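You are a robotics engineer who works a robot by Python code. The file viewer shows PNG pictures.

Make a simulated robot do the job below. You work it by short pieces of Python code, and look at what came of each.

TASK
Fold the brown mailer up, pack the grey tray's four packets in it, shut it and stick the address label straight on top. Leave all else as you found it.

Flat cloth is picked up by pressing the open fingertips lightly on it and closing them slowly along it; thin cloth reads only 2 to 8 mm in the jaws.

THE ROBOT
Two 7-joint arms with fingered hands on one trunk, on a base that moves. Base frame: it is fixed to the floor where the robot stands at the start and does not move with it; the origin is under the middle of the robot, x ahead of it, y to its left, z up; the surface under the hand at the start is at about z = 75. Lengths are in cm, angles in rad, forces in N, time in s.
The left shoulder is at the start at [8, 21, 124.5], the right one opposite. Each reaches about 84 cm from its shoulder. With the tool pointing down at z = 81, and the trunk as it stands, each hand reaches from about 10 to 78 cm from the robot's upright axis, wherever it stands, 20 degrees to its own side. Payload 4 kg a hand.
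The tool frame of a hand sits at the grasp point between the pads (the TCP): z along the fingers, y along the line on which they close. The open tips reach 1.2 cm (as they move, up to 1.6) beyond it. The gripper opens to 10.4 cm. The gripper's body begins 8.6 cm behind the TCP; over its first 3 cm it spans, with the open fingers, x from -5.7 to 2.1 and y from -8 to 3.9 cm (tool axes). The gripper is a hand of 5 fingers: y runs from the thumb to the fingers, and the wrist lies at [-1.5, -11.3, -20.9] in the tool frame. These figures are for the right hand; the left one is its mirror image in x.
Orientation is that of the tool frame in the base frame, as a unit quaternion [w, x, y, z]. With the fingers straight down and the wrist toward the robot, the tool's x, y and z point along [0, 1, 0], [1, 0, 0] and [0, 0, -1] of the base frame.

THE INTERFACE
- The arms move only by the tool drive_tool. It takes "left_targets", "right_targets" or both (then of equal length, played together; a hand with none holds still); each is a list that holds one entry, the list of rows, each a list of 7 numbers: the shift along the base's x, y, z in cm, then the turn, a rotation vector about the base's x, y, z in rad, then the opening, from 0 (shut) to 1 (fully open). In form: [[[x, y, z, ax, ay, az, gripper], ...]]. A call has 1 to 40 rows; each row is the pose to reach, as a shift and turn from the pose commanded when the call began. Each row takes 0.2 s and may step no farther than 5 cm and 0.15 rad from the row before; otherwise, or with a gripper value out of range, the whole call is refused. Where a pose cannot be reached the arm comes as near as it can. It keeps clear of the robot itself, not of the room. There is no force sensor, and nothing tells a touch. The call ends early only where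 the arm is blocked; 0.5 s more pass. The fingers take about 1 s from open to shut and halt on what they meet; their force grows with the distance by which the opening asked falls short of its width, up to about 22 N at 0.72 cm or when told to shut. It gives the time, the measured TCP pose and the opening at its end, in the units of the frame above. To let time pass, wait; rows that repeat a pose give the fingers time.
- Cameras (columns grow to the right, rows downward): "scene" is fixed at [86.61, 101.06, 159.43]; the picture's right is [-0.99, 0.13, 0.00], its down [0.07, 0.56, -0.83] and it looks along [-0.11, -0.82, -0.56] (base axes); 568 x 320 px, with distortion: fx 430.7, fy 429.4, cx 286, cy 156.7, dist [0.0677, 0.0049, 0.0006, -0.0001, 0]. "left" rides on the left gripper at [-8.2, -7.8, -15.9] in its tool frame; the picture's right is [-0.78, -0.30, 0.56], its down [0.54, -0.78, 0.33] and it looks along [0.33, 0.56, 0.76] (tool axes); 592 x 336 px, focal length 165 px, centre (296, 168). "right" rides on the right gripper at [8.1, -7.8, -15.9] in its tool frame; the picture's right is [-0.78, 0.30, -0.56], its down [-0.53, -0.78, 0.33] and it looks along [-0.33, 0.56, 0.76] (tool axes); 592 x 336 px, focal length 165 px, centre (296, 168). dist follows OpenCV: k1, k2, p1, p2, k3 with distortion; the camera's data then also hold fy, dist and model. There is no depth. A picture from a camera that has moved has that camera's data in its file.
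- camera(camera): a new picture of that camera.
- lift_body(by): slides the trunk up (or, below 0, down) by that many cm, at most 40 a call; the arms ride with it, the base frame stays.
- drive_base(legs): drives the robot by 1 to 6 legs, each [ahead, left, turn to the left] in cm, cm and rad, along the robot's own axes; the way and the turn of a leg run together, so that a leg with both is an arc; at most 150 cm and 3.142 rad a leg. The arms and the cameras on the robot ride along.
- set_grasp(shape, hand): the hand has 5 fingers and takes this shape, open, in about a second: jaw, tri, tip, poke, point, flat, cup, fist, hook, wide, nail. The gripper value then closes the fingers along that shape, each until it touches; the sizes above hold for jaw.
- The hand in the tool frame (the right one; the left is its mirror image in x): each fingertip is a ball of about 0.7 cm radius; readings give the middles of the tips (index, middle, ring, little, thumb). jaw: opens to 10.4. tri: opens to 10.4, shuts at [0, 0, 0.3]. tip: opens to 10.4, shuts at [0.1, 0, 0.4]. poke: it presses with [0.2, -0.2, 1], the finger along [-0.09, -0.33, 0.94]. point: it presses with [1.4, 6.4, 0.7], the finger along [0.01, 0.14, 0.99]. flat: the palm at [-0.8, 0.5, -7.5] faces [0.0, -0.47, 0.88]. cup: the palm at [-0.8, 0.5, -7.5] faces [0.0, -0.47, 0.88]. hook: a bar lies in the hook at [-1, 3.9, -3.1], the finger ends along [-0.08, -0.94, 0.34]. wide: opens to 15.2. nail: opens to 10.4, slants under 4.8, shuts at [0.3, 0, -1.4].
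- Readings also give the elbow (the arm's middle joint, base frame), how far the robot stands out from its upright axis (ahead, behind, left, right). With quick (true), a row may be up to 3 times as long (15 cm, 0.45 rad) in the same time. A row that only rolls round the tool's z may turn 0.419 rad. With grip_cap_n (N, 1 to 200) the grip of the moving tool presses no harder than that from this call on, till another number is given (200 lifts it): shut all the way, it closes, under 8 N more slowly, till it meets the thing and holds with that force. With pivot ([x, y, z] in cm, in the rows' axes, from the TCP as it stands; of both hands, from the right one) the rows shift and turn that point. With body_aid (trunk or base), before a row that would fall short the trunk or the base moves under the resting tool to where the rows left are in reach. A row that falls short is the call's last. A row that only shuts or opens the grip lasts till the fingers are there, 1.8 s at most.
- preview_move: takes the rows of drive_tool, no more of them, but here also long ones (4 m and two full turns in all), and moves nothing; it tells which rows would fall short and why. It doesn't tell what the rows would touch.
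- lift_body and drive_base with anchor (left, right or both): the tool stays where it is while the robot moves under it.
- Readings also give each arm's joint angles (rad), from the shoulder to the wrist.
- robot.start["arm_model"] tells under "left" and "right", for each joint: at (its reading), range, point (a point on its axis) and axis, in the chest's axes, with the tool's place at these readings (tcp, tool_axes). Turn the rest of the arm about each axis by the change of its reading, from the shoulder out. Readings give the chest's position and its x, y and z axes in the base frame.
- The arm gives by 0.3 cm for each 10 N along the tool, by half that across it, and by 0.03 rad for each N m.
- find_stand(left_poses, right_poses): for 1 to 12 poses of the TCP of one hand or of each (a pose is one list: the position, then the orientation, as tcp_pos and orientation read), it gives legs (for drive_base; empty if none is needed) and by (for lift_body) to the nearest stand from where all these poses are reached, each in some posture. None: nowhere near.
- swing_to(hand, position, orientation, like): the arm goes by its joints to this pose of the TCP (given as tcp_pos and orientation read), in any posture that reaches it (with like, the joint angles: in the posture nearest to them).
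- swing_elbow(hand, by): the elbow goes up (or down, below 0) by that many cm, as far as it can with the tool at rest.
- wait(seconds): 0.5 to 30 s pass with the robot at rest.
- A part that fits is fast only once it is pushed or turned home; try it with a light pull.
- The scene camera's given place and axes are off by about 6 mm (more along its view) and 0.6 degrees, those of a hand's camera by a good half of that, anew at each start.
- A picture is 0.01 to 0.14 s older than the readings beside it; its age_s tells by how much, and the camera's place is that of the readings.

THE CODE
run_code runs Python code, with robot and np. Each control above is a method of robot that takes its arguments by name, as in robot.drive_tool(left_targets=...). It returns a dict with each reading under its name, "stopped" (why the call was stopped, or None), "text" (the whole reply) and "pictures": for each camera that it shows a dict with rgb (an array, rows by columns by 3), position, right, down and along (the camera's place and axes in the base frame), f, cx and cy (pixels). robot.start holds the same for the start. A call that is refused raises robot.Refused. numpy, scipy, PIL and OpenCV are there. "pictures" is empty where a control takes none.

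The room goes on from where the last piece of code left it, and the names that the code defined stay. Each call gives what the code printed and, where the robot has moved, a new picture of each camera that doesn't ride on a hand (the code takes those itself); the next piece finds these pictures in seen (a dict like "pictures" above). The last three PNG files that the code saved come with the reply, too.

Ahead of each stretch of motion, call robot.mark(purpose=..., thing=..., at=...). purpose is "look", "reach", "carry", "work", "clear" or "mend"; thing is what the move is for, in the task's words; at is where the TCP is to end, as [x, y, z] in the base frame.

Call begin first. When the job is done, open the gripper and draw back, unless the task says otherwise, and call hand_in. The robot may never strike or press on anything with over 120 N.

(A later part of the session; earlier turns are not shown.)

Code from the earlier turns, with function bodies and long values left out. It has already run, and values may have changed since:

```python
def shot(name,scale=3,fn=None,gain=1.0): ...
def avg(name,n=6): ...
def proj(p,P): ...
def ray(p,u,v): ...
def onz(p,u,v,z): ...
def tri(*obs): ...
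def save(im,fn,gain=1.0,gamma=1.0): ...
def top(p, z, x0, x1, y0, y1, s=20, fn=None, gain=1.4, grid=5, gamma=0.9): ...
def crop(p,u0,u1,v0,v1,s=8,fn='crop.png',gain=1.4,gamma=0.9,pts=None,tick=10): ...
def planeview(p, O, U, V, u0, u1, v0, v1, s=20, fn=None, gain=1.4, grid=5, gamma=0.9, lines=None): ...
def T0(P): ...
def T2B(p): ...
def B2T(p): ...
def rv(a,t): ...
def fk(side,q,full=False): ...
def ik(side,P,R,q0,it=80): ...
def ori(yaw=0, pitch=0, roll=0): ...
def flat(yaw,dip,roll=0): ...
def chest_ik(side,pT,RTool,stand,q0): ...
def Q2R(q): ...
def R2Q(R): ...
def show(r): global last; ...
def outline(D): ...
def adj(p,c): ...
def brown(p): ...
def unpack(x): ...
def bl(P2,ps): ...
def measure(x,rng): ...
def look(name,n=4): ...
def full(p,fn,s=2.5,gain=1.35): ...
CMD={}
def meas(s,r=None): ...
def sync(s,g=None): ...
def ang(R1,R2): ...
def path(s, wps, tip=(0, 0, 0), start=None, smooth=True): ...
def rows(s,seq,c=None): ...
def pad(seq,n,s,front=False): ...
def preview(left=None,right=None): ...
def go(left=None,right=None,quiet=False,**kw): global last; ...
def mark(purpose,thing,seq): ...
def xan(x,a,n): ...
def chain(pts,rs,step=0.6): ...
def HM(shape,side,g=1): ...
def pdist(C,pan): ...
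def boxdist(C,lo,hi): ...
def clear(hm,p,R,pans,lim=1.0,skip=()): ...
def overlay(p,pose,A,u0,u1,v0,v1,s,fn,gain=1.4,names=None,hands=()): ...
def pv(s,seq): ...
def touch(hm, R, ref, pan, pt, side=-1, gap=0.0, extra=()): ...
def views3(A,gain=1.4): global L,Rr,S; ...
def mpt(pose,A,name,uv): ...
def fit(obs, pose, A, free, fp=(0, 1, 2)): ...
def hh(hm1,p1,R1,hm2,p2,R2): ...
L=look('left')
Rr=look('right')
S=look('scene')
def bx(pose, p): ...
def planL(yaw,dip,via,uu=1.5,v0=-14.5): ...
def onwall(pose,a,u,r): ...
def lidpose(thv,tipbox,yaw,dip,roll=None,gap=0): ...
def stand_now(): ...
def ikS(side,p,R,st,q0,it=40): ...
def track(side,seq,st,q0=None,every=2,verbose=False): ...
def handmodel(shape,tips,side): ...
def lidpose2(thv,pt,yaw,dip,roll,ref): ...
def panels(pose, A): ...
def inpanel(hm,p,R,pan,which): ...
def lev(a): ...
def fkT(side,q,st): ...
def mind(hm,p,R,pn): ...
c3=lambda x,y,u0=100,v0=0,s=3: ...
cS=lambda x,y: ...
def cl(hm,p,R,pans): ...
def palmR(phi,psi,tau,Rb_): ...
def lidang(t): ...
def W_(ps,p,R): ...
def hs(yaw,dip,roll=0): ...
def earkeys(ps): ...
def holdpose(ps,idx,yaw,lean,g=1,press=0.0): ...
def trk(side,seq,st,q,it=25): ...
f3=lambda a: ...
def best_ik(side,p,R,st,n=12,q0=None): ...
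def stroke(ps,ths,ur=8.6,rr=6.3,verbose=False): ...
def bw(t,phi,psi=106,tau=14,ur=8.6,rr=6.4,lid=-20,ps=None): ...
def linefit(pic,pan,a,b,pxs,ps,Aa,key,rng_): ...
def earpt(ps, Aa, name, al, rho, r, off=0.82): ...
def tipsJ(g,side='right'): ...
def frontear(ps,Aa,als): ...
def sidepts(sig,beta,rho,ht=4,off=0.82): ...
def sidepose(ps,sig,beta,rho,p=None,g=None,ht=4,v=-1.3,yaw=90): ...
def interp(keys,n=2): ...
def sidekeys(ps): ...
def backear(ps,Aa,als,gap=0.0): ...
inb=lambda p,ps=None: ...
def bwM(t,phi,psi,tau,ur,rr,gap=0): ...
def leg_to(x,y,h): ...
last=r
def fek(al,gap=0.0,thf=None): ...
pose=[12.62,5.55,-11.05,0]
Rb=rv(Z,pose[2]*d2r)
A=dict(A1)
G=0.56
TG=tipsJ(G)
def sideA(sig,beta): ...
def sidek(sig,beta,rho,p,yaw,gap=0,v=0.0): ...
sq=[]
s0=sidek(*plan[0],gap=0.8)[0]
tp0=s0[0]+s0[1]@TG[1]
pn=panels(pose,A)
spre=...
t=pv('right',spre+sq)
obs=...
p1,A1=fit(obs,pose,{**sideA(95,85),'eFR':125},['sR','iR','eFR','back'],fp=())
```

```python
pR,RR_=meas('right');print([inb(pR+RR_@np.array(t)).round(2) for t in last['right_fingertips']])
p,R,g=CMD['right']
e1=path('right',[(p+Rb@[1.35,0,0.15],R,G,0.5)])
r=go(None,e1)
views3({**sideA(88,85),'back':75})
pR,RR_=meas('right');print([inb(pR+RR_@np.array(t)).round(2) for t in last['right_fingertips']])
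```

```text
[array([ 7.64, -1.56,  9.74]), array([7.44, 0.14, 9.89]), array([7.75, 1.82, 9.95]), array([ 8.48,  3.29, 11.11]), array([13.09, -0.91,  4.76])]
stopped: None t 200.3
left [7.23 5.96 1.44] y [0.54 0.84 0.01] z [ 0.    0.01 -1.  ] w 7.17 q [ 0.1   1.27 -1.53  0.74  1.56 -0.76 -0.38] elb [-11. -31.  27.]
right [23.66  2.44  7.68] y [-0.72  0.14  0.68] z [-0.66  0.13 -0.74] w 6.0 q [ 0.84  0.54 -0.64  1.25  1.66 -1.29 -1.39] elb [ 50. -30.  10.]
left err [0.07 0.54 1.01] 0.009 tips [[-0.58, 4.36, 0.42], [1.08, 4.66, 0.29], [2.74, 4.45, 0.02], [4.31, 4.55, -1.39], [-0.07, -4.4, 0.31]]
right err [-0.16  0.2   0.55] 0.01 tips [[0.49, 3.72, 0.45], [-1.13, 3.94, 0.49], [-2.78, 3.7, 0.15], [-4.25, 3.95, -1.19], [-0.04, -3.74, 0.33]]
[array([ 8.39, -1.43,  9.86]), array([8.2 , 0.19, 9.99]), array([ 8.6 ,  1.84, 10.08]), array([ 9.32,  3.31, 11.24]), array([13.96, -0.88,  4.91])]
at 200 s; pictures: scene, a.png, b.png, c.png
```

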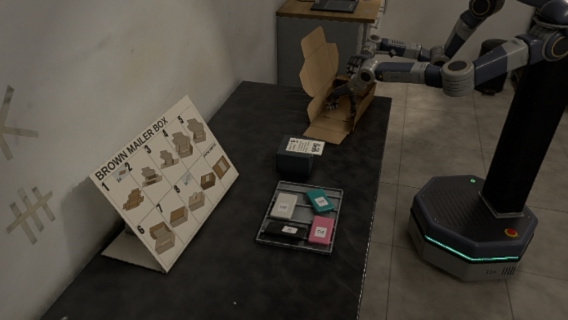

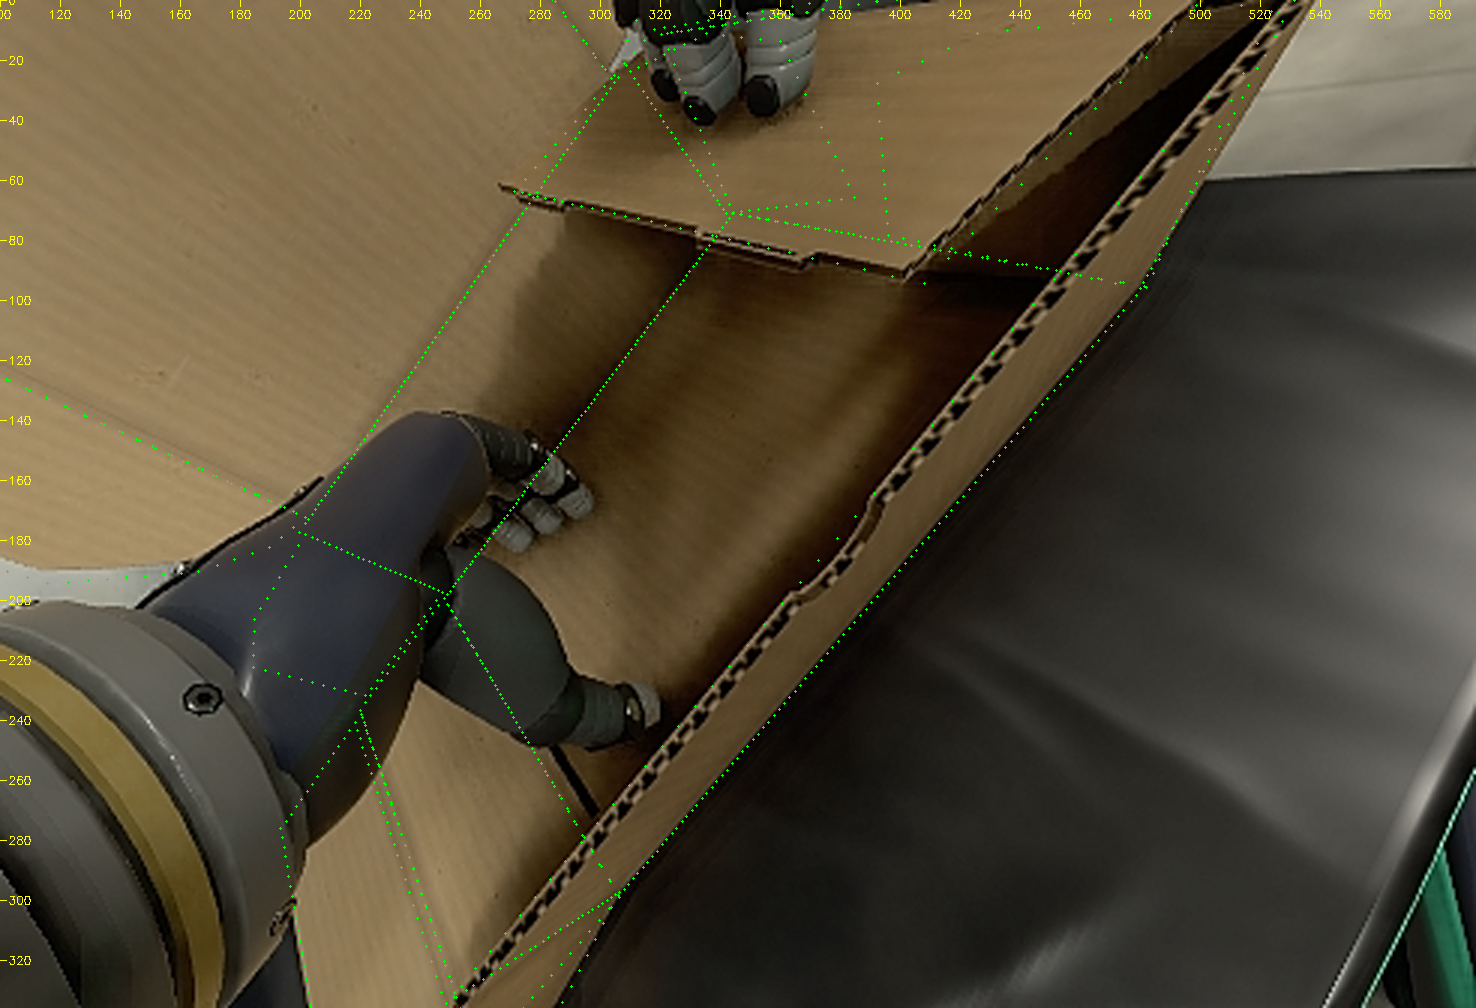

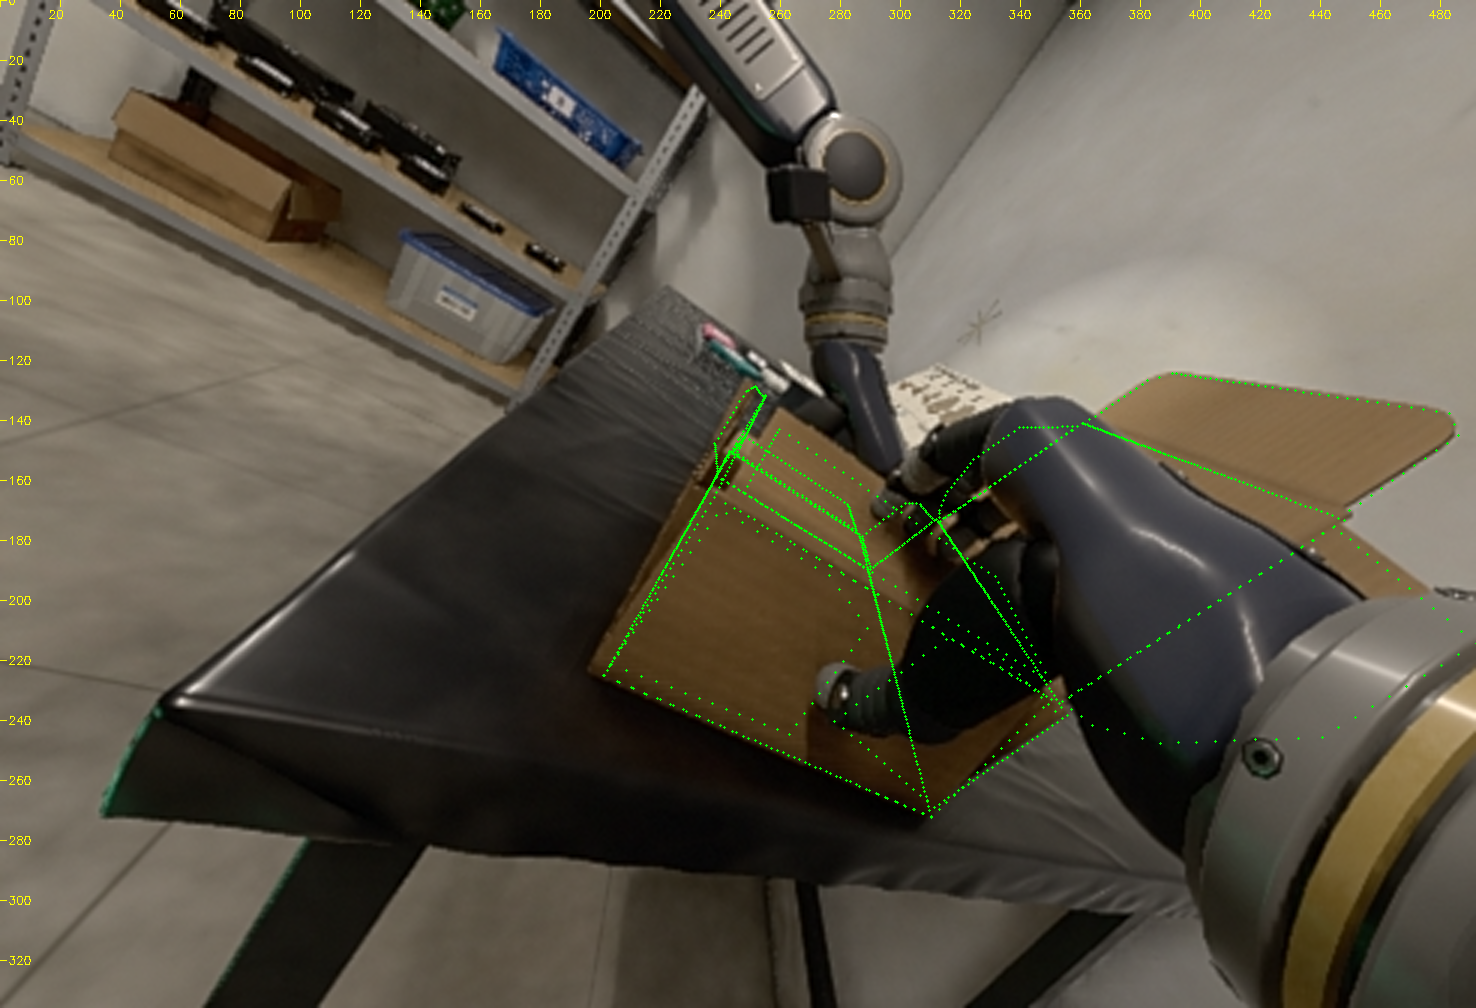

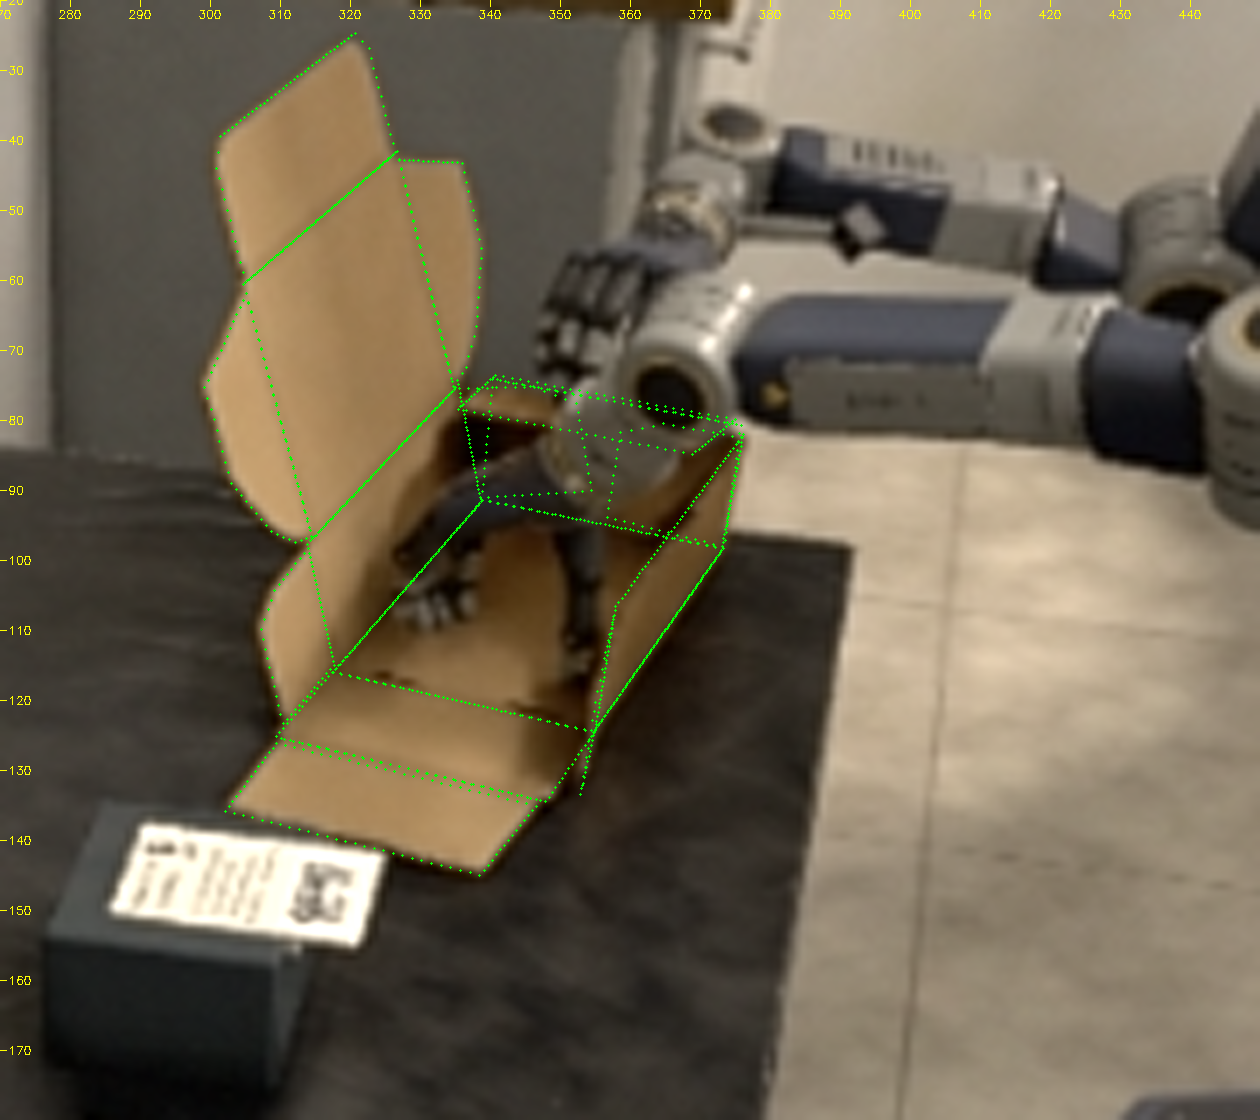

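```python
def tipk(u,w,p,g,v=0.05):
    R=Rb@ori(90,p);return [bx(pose,(u,v,w))-R@tipsJ(g)[1],R,g]
print(inb(CMD['right'][0]+CMD['right'][1]@TG[1]))
s2=[tipk(8.75,8.9,40,G),tipk(8.85,8.3,37,G),tipk(8.9,7.7,34,G),tipk(8.95,7.2,32,G)]
for k_ in s2:print(inb(k_[0]+k_[1]@TG[4]).round(1),end=' ')
r=go(None,s2)
views3({**sideA(87,118),'back':76})
pR,RR_=meas('right');print([inb(pR+RR_@np.array(t)).round(2) for t in last['right_fingertips']])
```

```text
[ 8.67801117e+00 -1.10266769e-15  9.25012115e+00]
[14.5 -1.1  4.3] [14.8 -1.   4. ] [15.1 -1.1  3.7] [15.2 -1.1  3.5] stopped: None t 201.6
left [7.32 5.78 1.39] y [0.54 0.84 0.01] z [-0.    0.01 -1.  ] w 7.17 q [ 0.09  1.27 -1.52  0.73  1.57 -0.76 -0.39] elb [-11. -31.  27.]
right [24.34  2.4   7.26] y [-0.81  0.16  0.56] z [-0.55  0.12 -0.83] w 6.25 q [ 0.85  0.58 -0.69  1.31  1.52 -1.29 -1.26] elb [ 51. -29.  11.]
left err [0.16 0.36 0.96] 0.01 tips [[-0.58, 4.36, 0.42], [1.1, 4.68, 0.3], [2.74, 4.45, 0.02], [4.31, 4.55, -1.39], [0.01, -4.25, 0.32]]
right err [-0.08  0.22  1.63] 0.039 tips [[0.62, 3.92, 0.35], [-1.06, 4.16, 0.48], [-2.78, 3.7, 0.15], [-4.25, 3.95, -1.19], [-0.04, -3.74, 0.33]]
[array([ 8.66, -1.46,  9.17]), array([8.4 , 0.22, 9.21]), array([8.97, 1.93, 9.24]), array([ 9.53,  3.39, 10.5 ]), array([15.02, -0.8 ,  4.89])]
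at 202 s; pictures: scene, a.png, b.png, c.png
```

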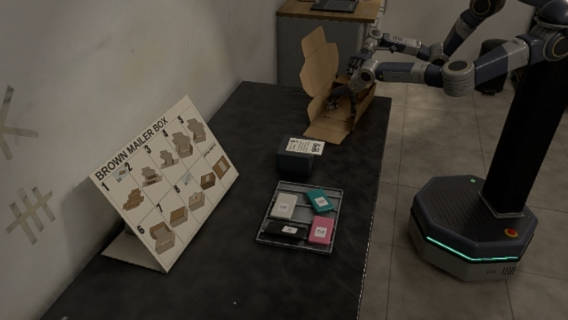

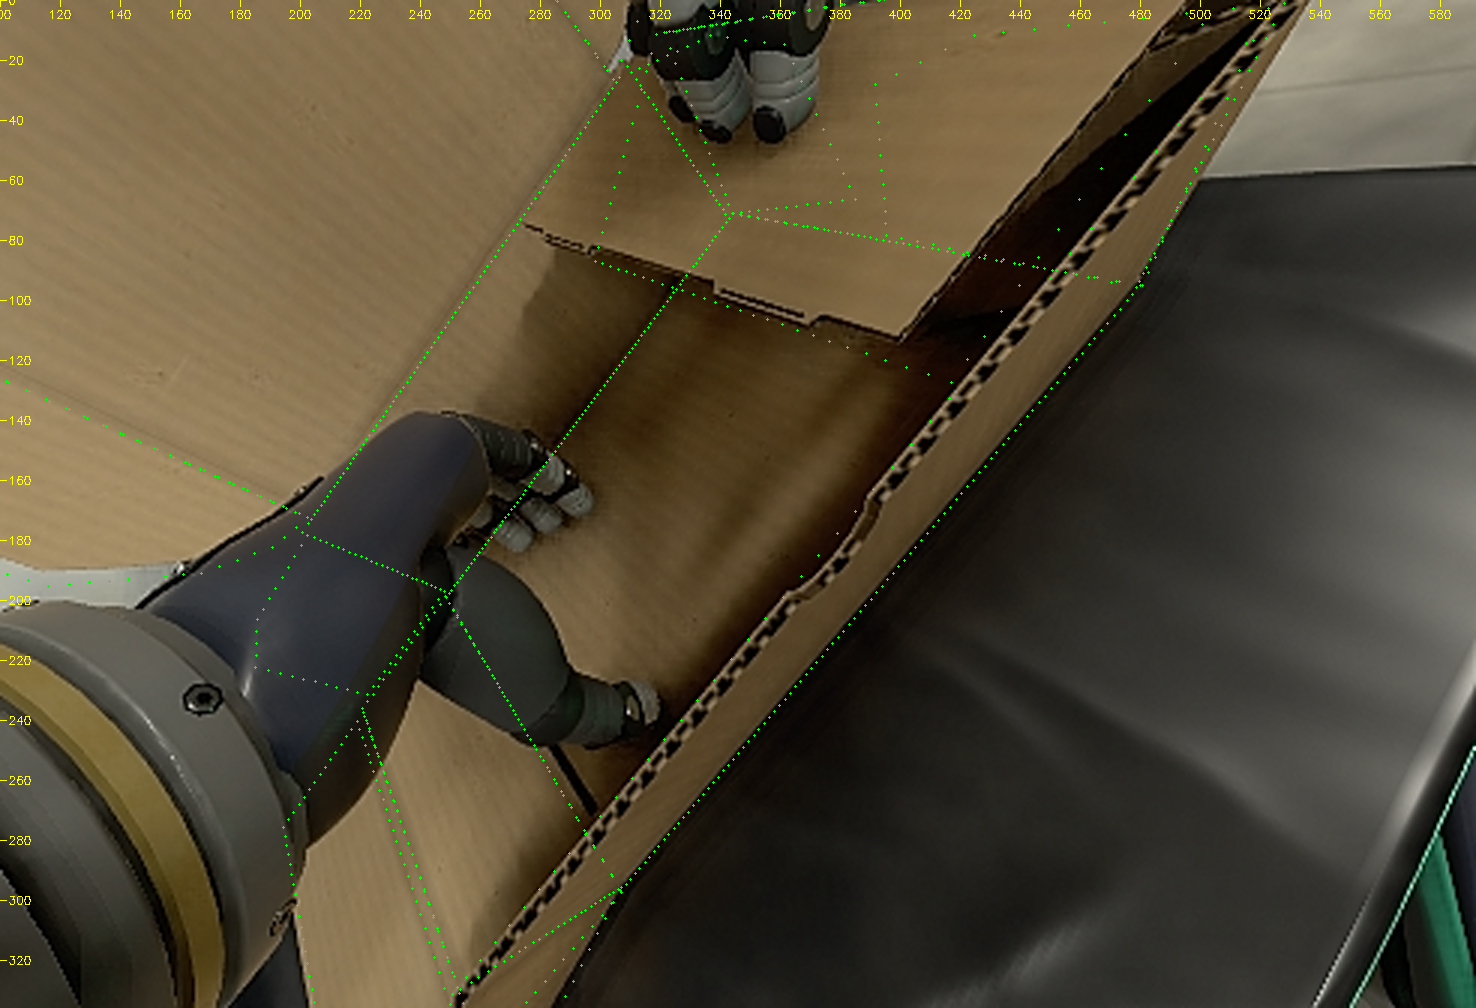

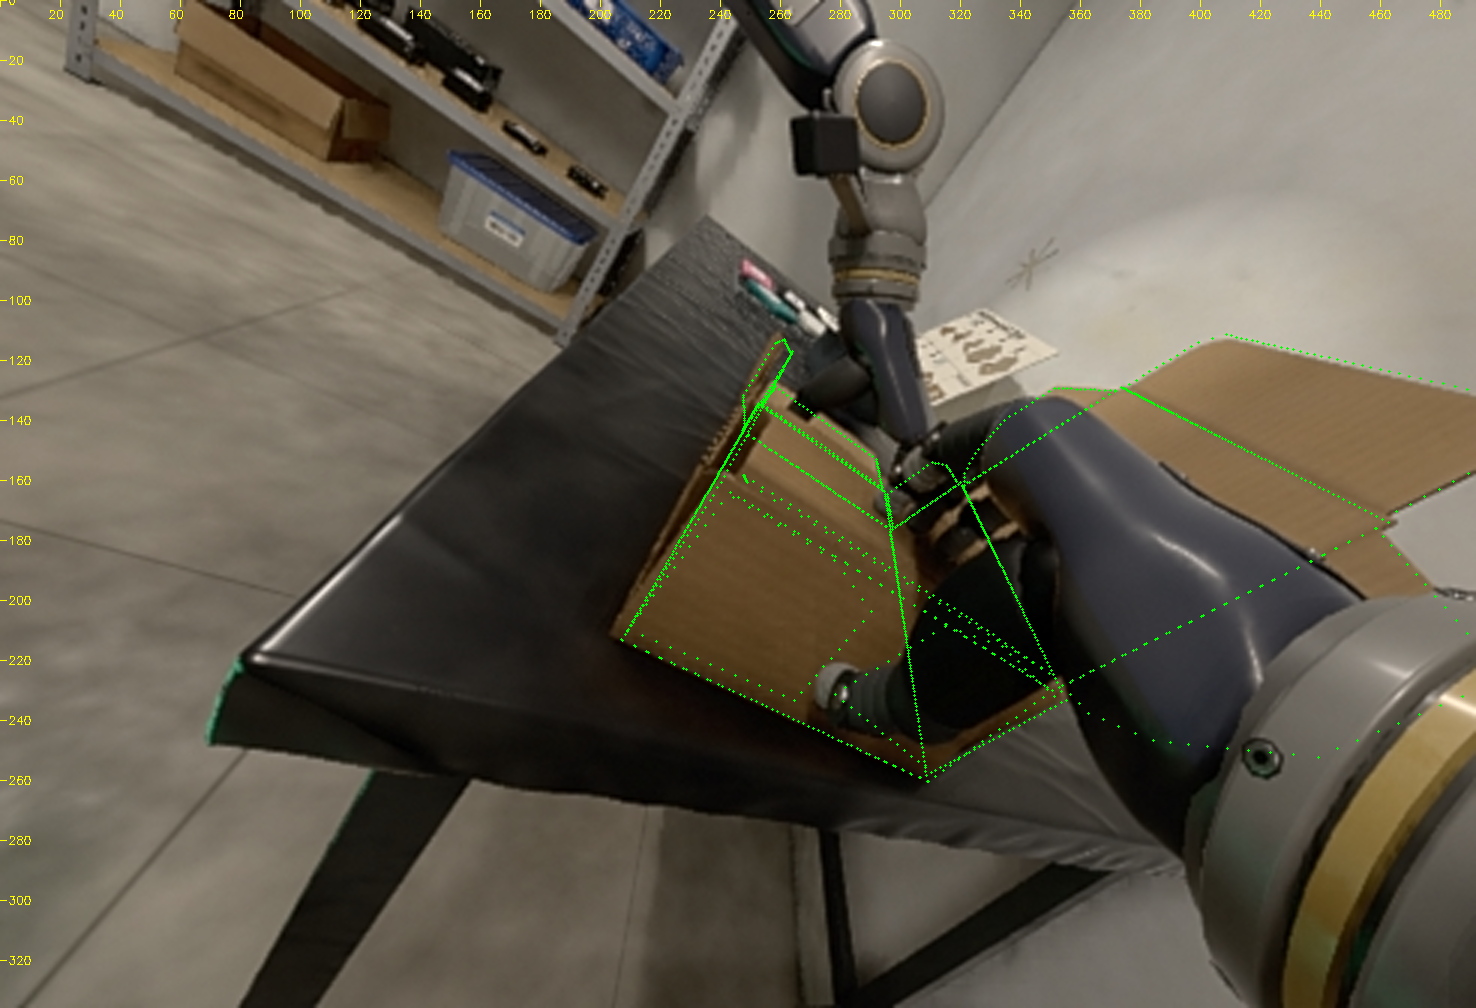

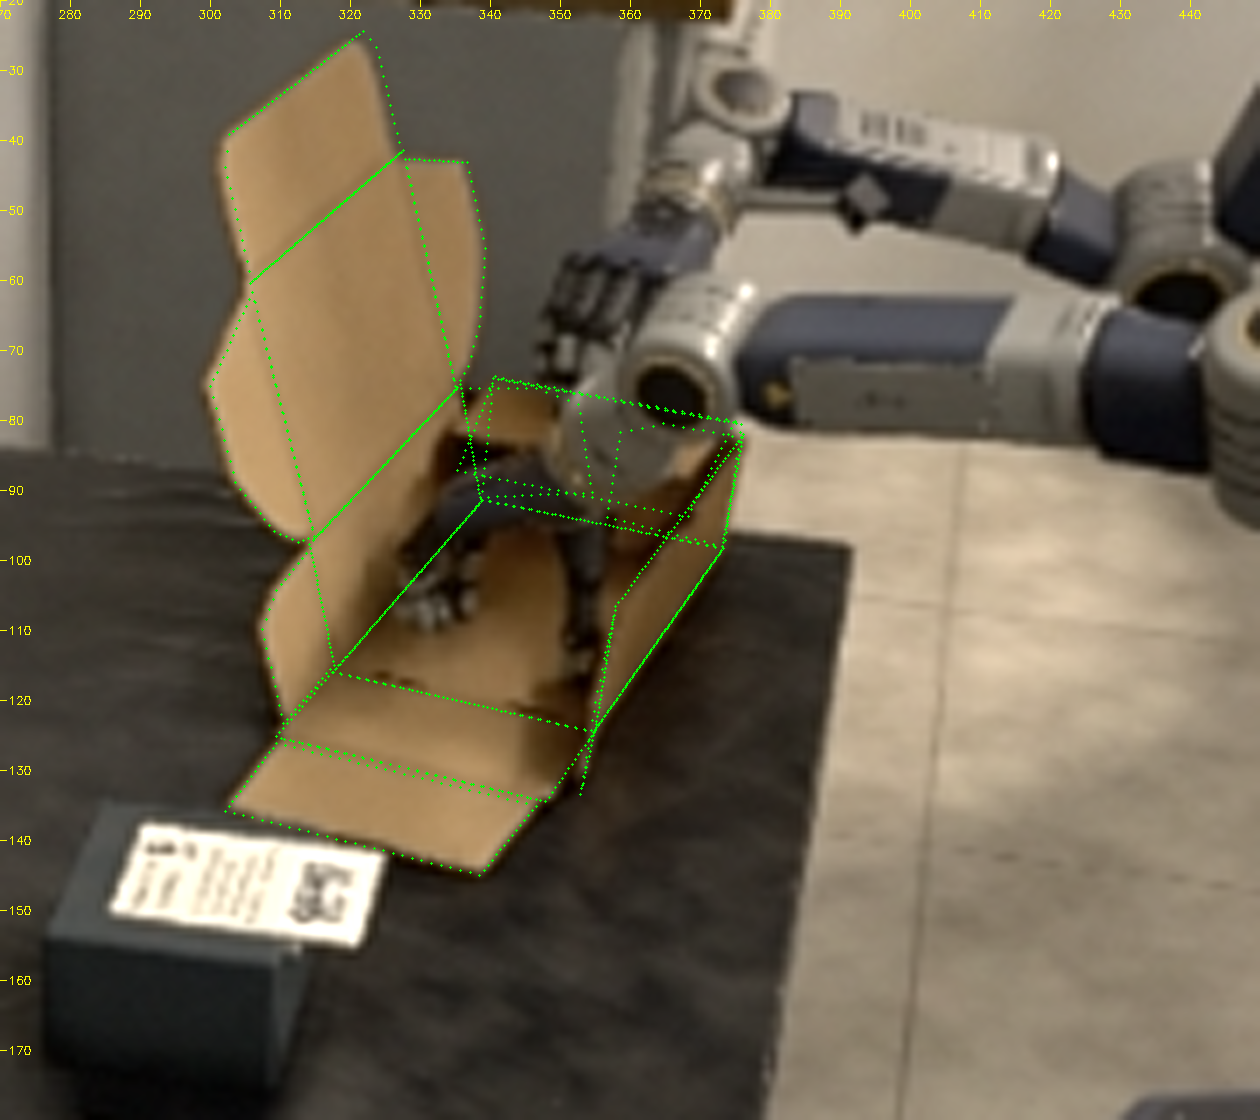

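```python
import inspect
A1={**A,'back':76,'sR':93,'tR':46,'iR':46,'eFR':125,'eBR':90}
views3(A1)
full(L,'a.png') if False else None
crop(L,100,592,0,336,s=3,fn='a.png',tick=20);crop(Rr,0,592,0,336,s=3,fn='b.png',tick=20);crop(S,270,450,20,180,s=7,fn='c.png',gain=1.8)
for s in('left','right'):
    p,R=meas(s);print(s,inb(p).round(2),inb(CMD[s][0]).round(2),CMD[s][2]);print([inb(B2T(t)).round(1) for t in last[s+'_fingertips']] if not isinstance(last[s+'_fingertips'],dict) else last[s+'_fingertips'])
print(last['text'])
```

```text
left [-5.25 -0.79  1.39] [-5.33 -1.17  0.43] 0.72
[array([-23. , -65.9, -74.6]), array([-24.2, -64.7, -74.7]), array([-25. , -63.2, -75. ]), array([-25.9, -62. , -76.4]), array([-16.2, -60.7, -74.7])]
right [12.11 -0.84  7.26] [12.23 -1.05  5.63] 0.56
[array([-23.3, -64.7, -74.6]), array([-22.6, -66.2, -74.5]), array([-21.3, -67.4, -74.8]), array([-20.7, -68.8, -76.2]), array([-16.6, -61. , -74.7])]
clock: 201.6
left_tcp_pos: [43.77, -46.58, 76.39]
left_orientation: [0.002, 0.955, 0.296, 0.003]
left_gripper_width: 7.17
left_shape: jaw
left_fingertips: [[-0.58, 4.36, 0.42], [1.1, 4.68, 0.3], [2.74, 4.45, 0.02], [4.31, 4.55, -1.39], [0.01, -4.25, 0.32]]
left_joint angles: [0.094, 1.272, -1.525, 0.73, 1.567, -0.759, -0.386]
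left_elbow: [17.26, -15.41, 102.42]
right_tcp_pos: [34.1, -60.99, 82.26]
right_orientation: [0.09, 0.278, 0.915, 0.28]
right_gripper_width: 6.25
right_shape: jaw
right_fingertips: [[0.62, 3.92, 0.35], [-1.06, 4.16, 0.48], [-2.78, 3.7, 0.15], [-4.25, 3.95, -1.19], [-0.04, -3.74, 0.33]]
right_joint angles: [0.846, 0.581, -0.689, 1.309, 1.525, -1.29, -1.264]
right_elbow: [-5.06, -73.44, 85.74]
right joints allow a turn about the tool's z of: [3.665, -2.094]
trunk travel left (down, up): [-48.9, 35.1]
robot x, y, heading: [-20.27, -39.54, -0.052]
stands out: [71.6, 27.0, 32.4, 43.1]
chest position: [-20.45, -39.58, 111.43]
chest axes: [[0.9986, -0.0523, 0.0011], [0.0523, 0.9986, -0.0004], [-0.0011, 0.0004, 1.0]]
at 202 s; pictures: a.png, b.png, c.png
```

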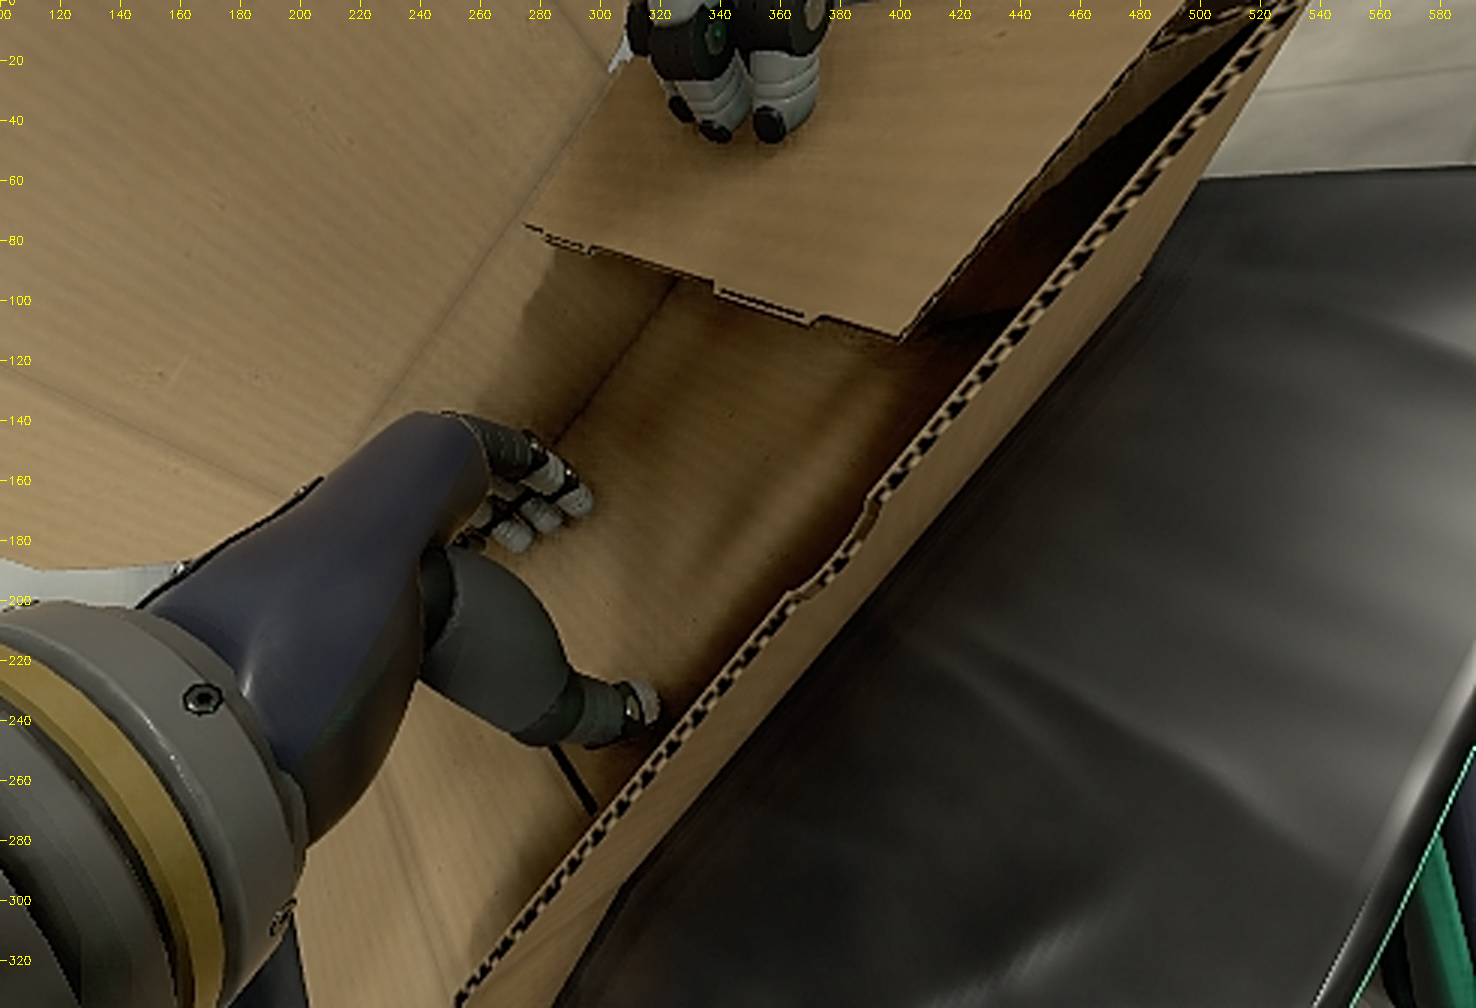

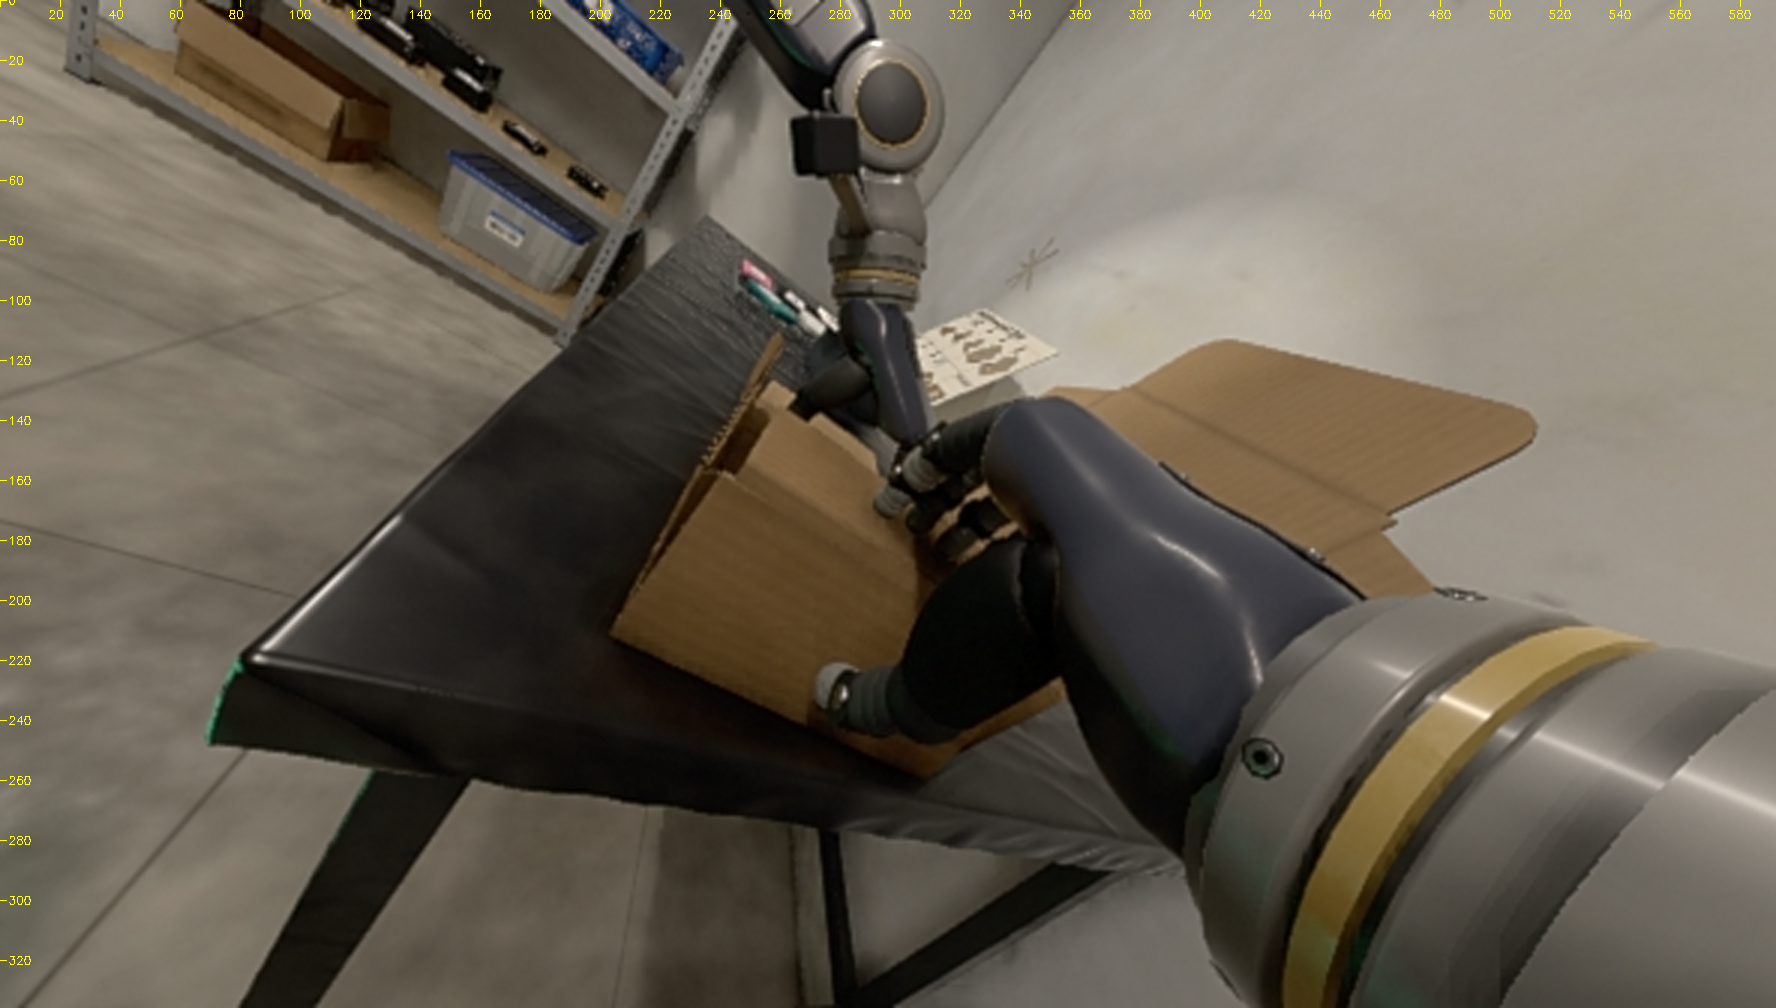

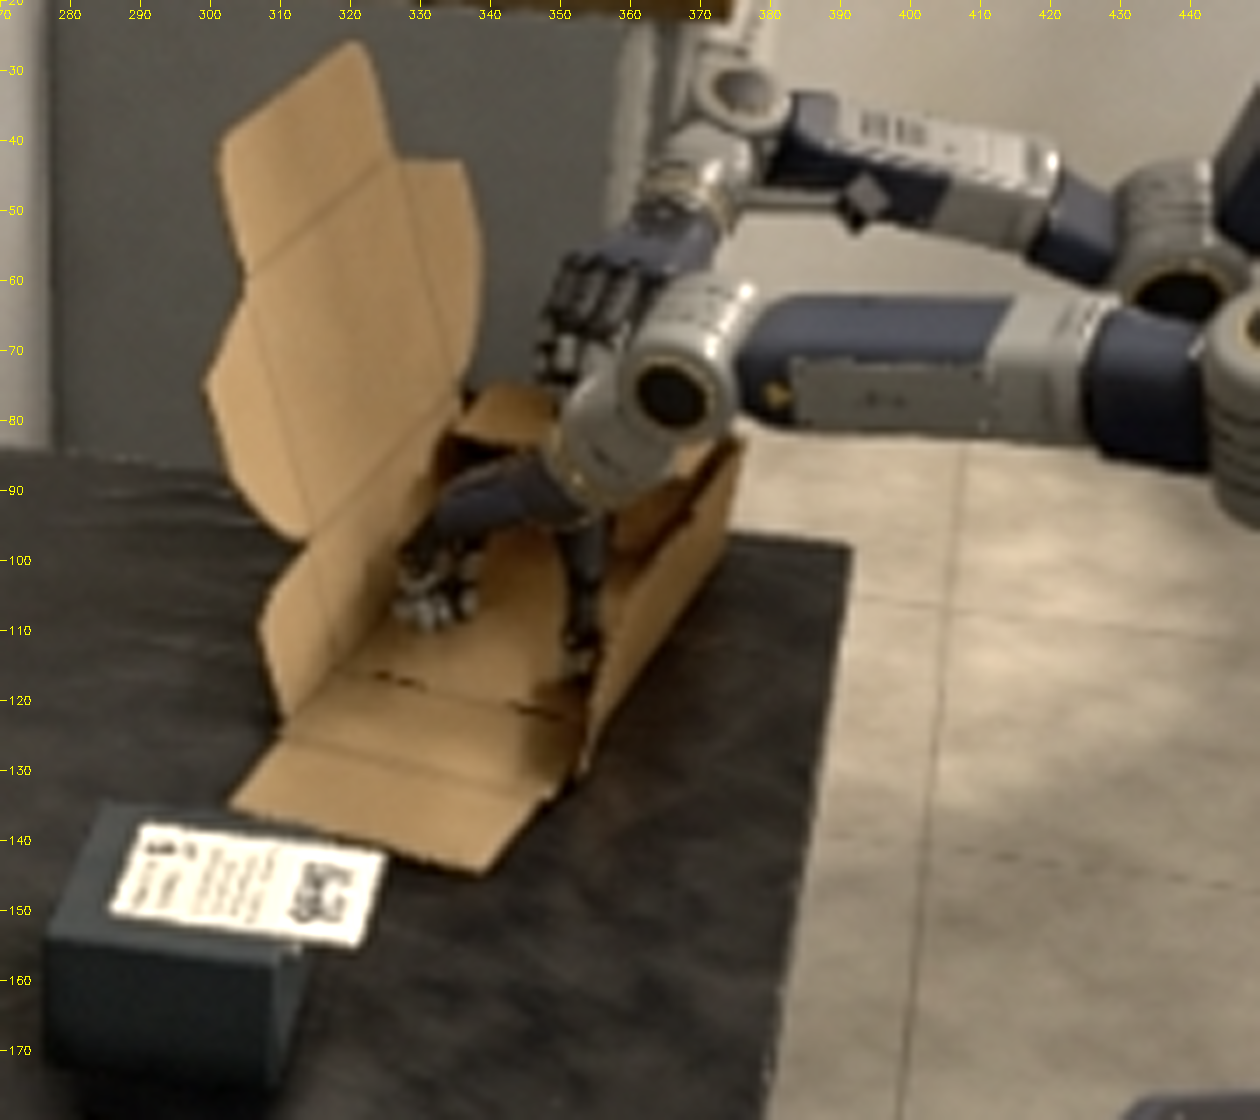

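```python
obs=[(L,'iR',(28.28,7.1),c3(525,226)),(L,'iR',(28.28,-7.1),c3(902,340)),
(Rr,'sR',(12.1,-7.75),c3(611,635,0)),(Rr,'sR',(20.1,-7.75),c3(722,473,0)),(Rr,'iR',(28.28,-7.1),c3(772,382,0)),(Rr,'sR',(12.1,7.75),c3(925,778,0)),
(S,'tuck',(9.9,37.6),cS(355,40)),(S,'tuck',(-9.9,37.6),cS(222,140)),(S,'iL',(-28.28,7.1),cS(228,803)),(S,'iL',(-28.28,-7.1),cS(483,875))]
p2,A2=fit(obs,pose,A1,['sR','tR','iR','back'])
overlay(L,p2,A2,240,560,0,160,5,'a.png',1.8);overlay(Rr,p2,A2,180,400,100,270,7,'b.png',1.8);overlay(S,p2,A2,270,450,20,180,7,'c.png',1.8)
for n,q in(('eBR',(16.6,14.9)),('eFR',(16.6,-14.9)),('iR',(20.72,0)),('iR',(28.28,0))):print(n,inb(B2T(mpt(p2,A2,n,q)),p2).round(2))
```

```text
pose [ 12.58   5.19 -11.47   0.  ] {'sR': np.float64(92.9), 'tR': np.float64(79.7), 'iR': np.float64(0.0), 'back': np.float64(74.2)} res [-3.5 -1.9  2.6  2.1 -0.4 -0.5  0.6  0.2  5.   5.  -1.2  0.6  0.9 -0.7
 -0.8  0.7  0.1  1.1 -0.1  0.2]
eBR [11.8   5.05  8.24]
eFR [ 9.05 -4.15  7.4 ]
iR [11.09  0.    8.07]
iR [3.59 0.   9.05]
at 202 s; pictures: a.png, b.png, c.png
```

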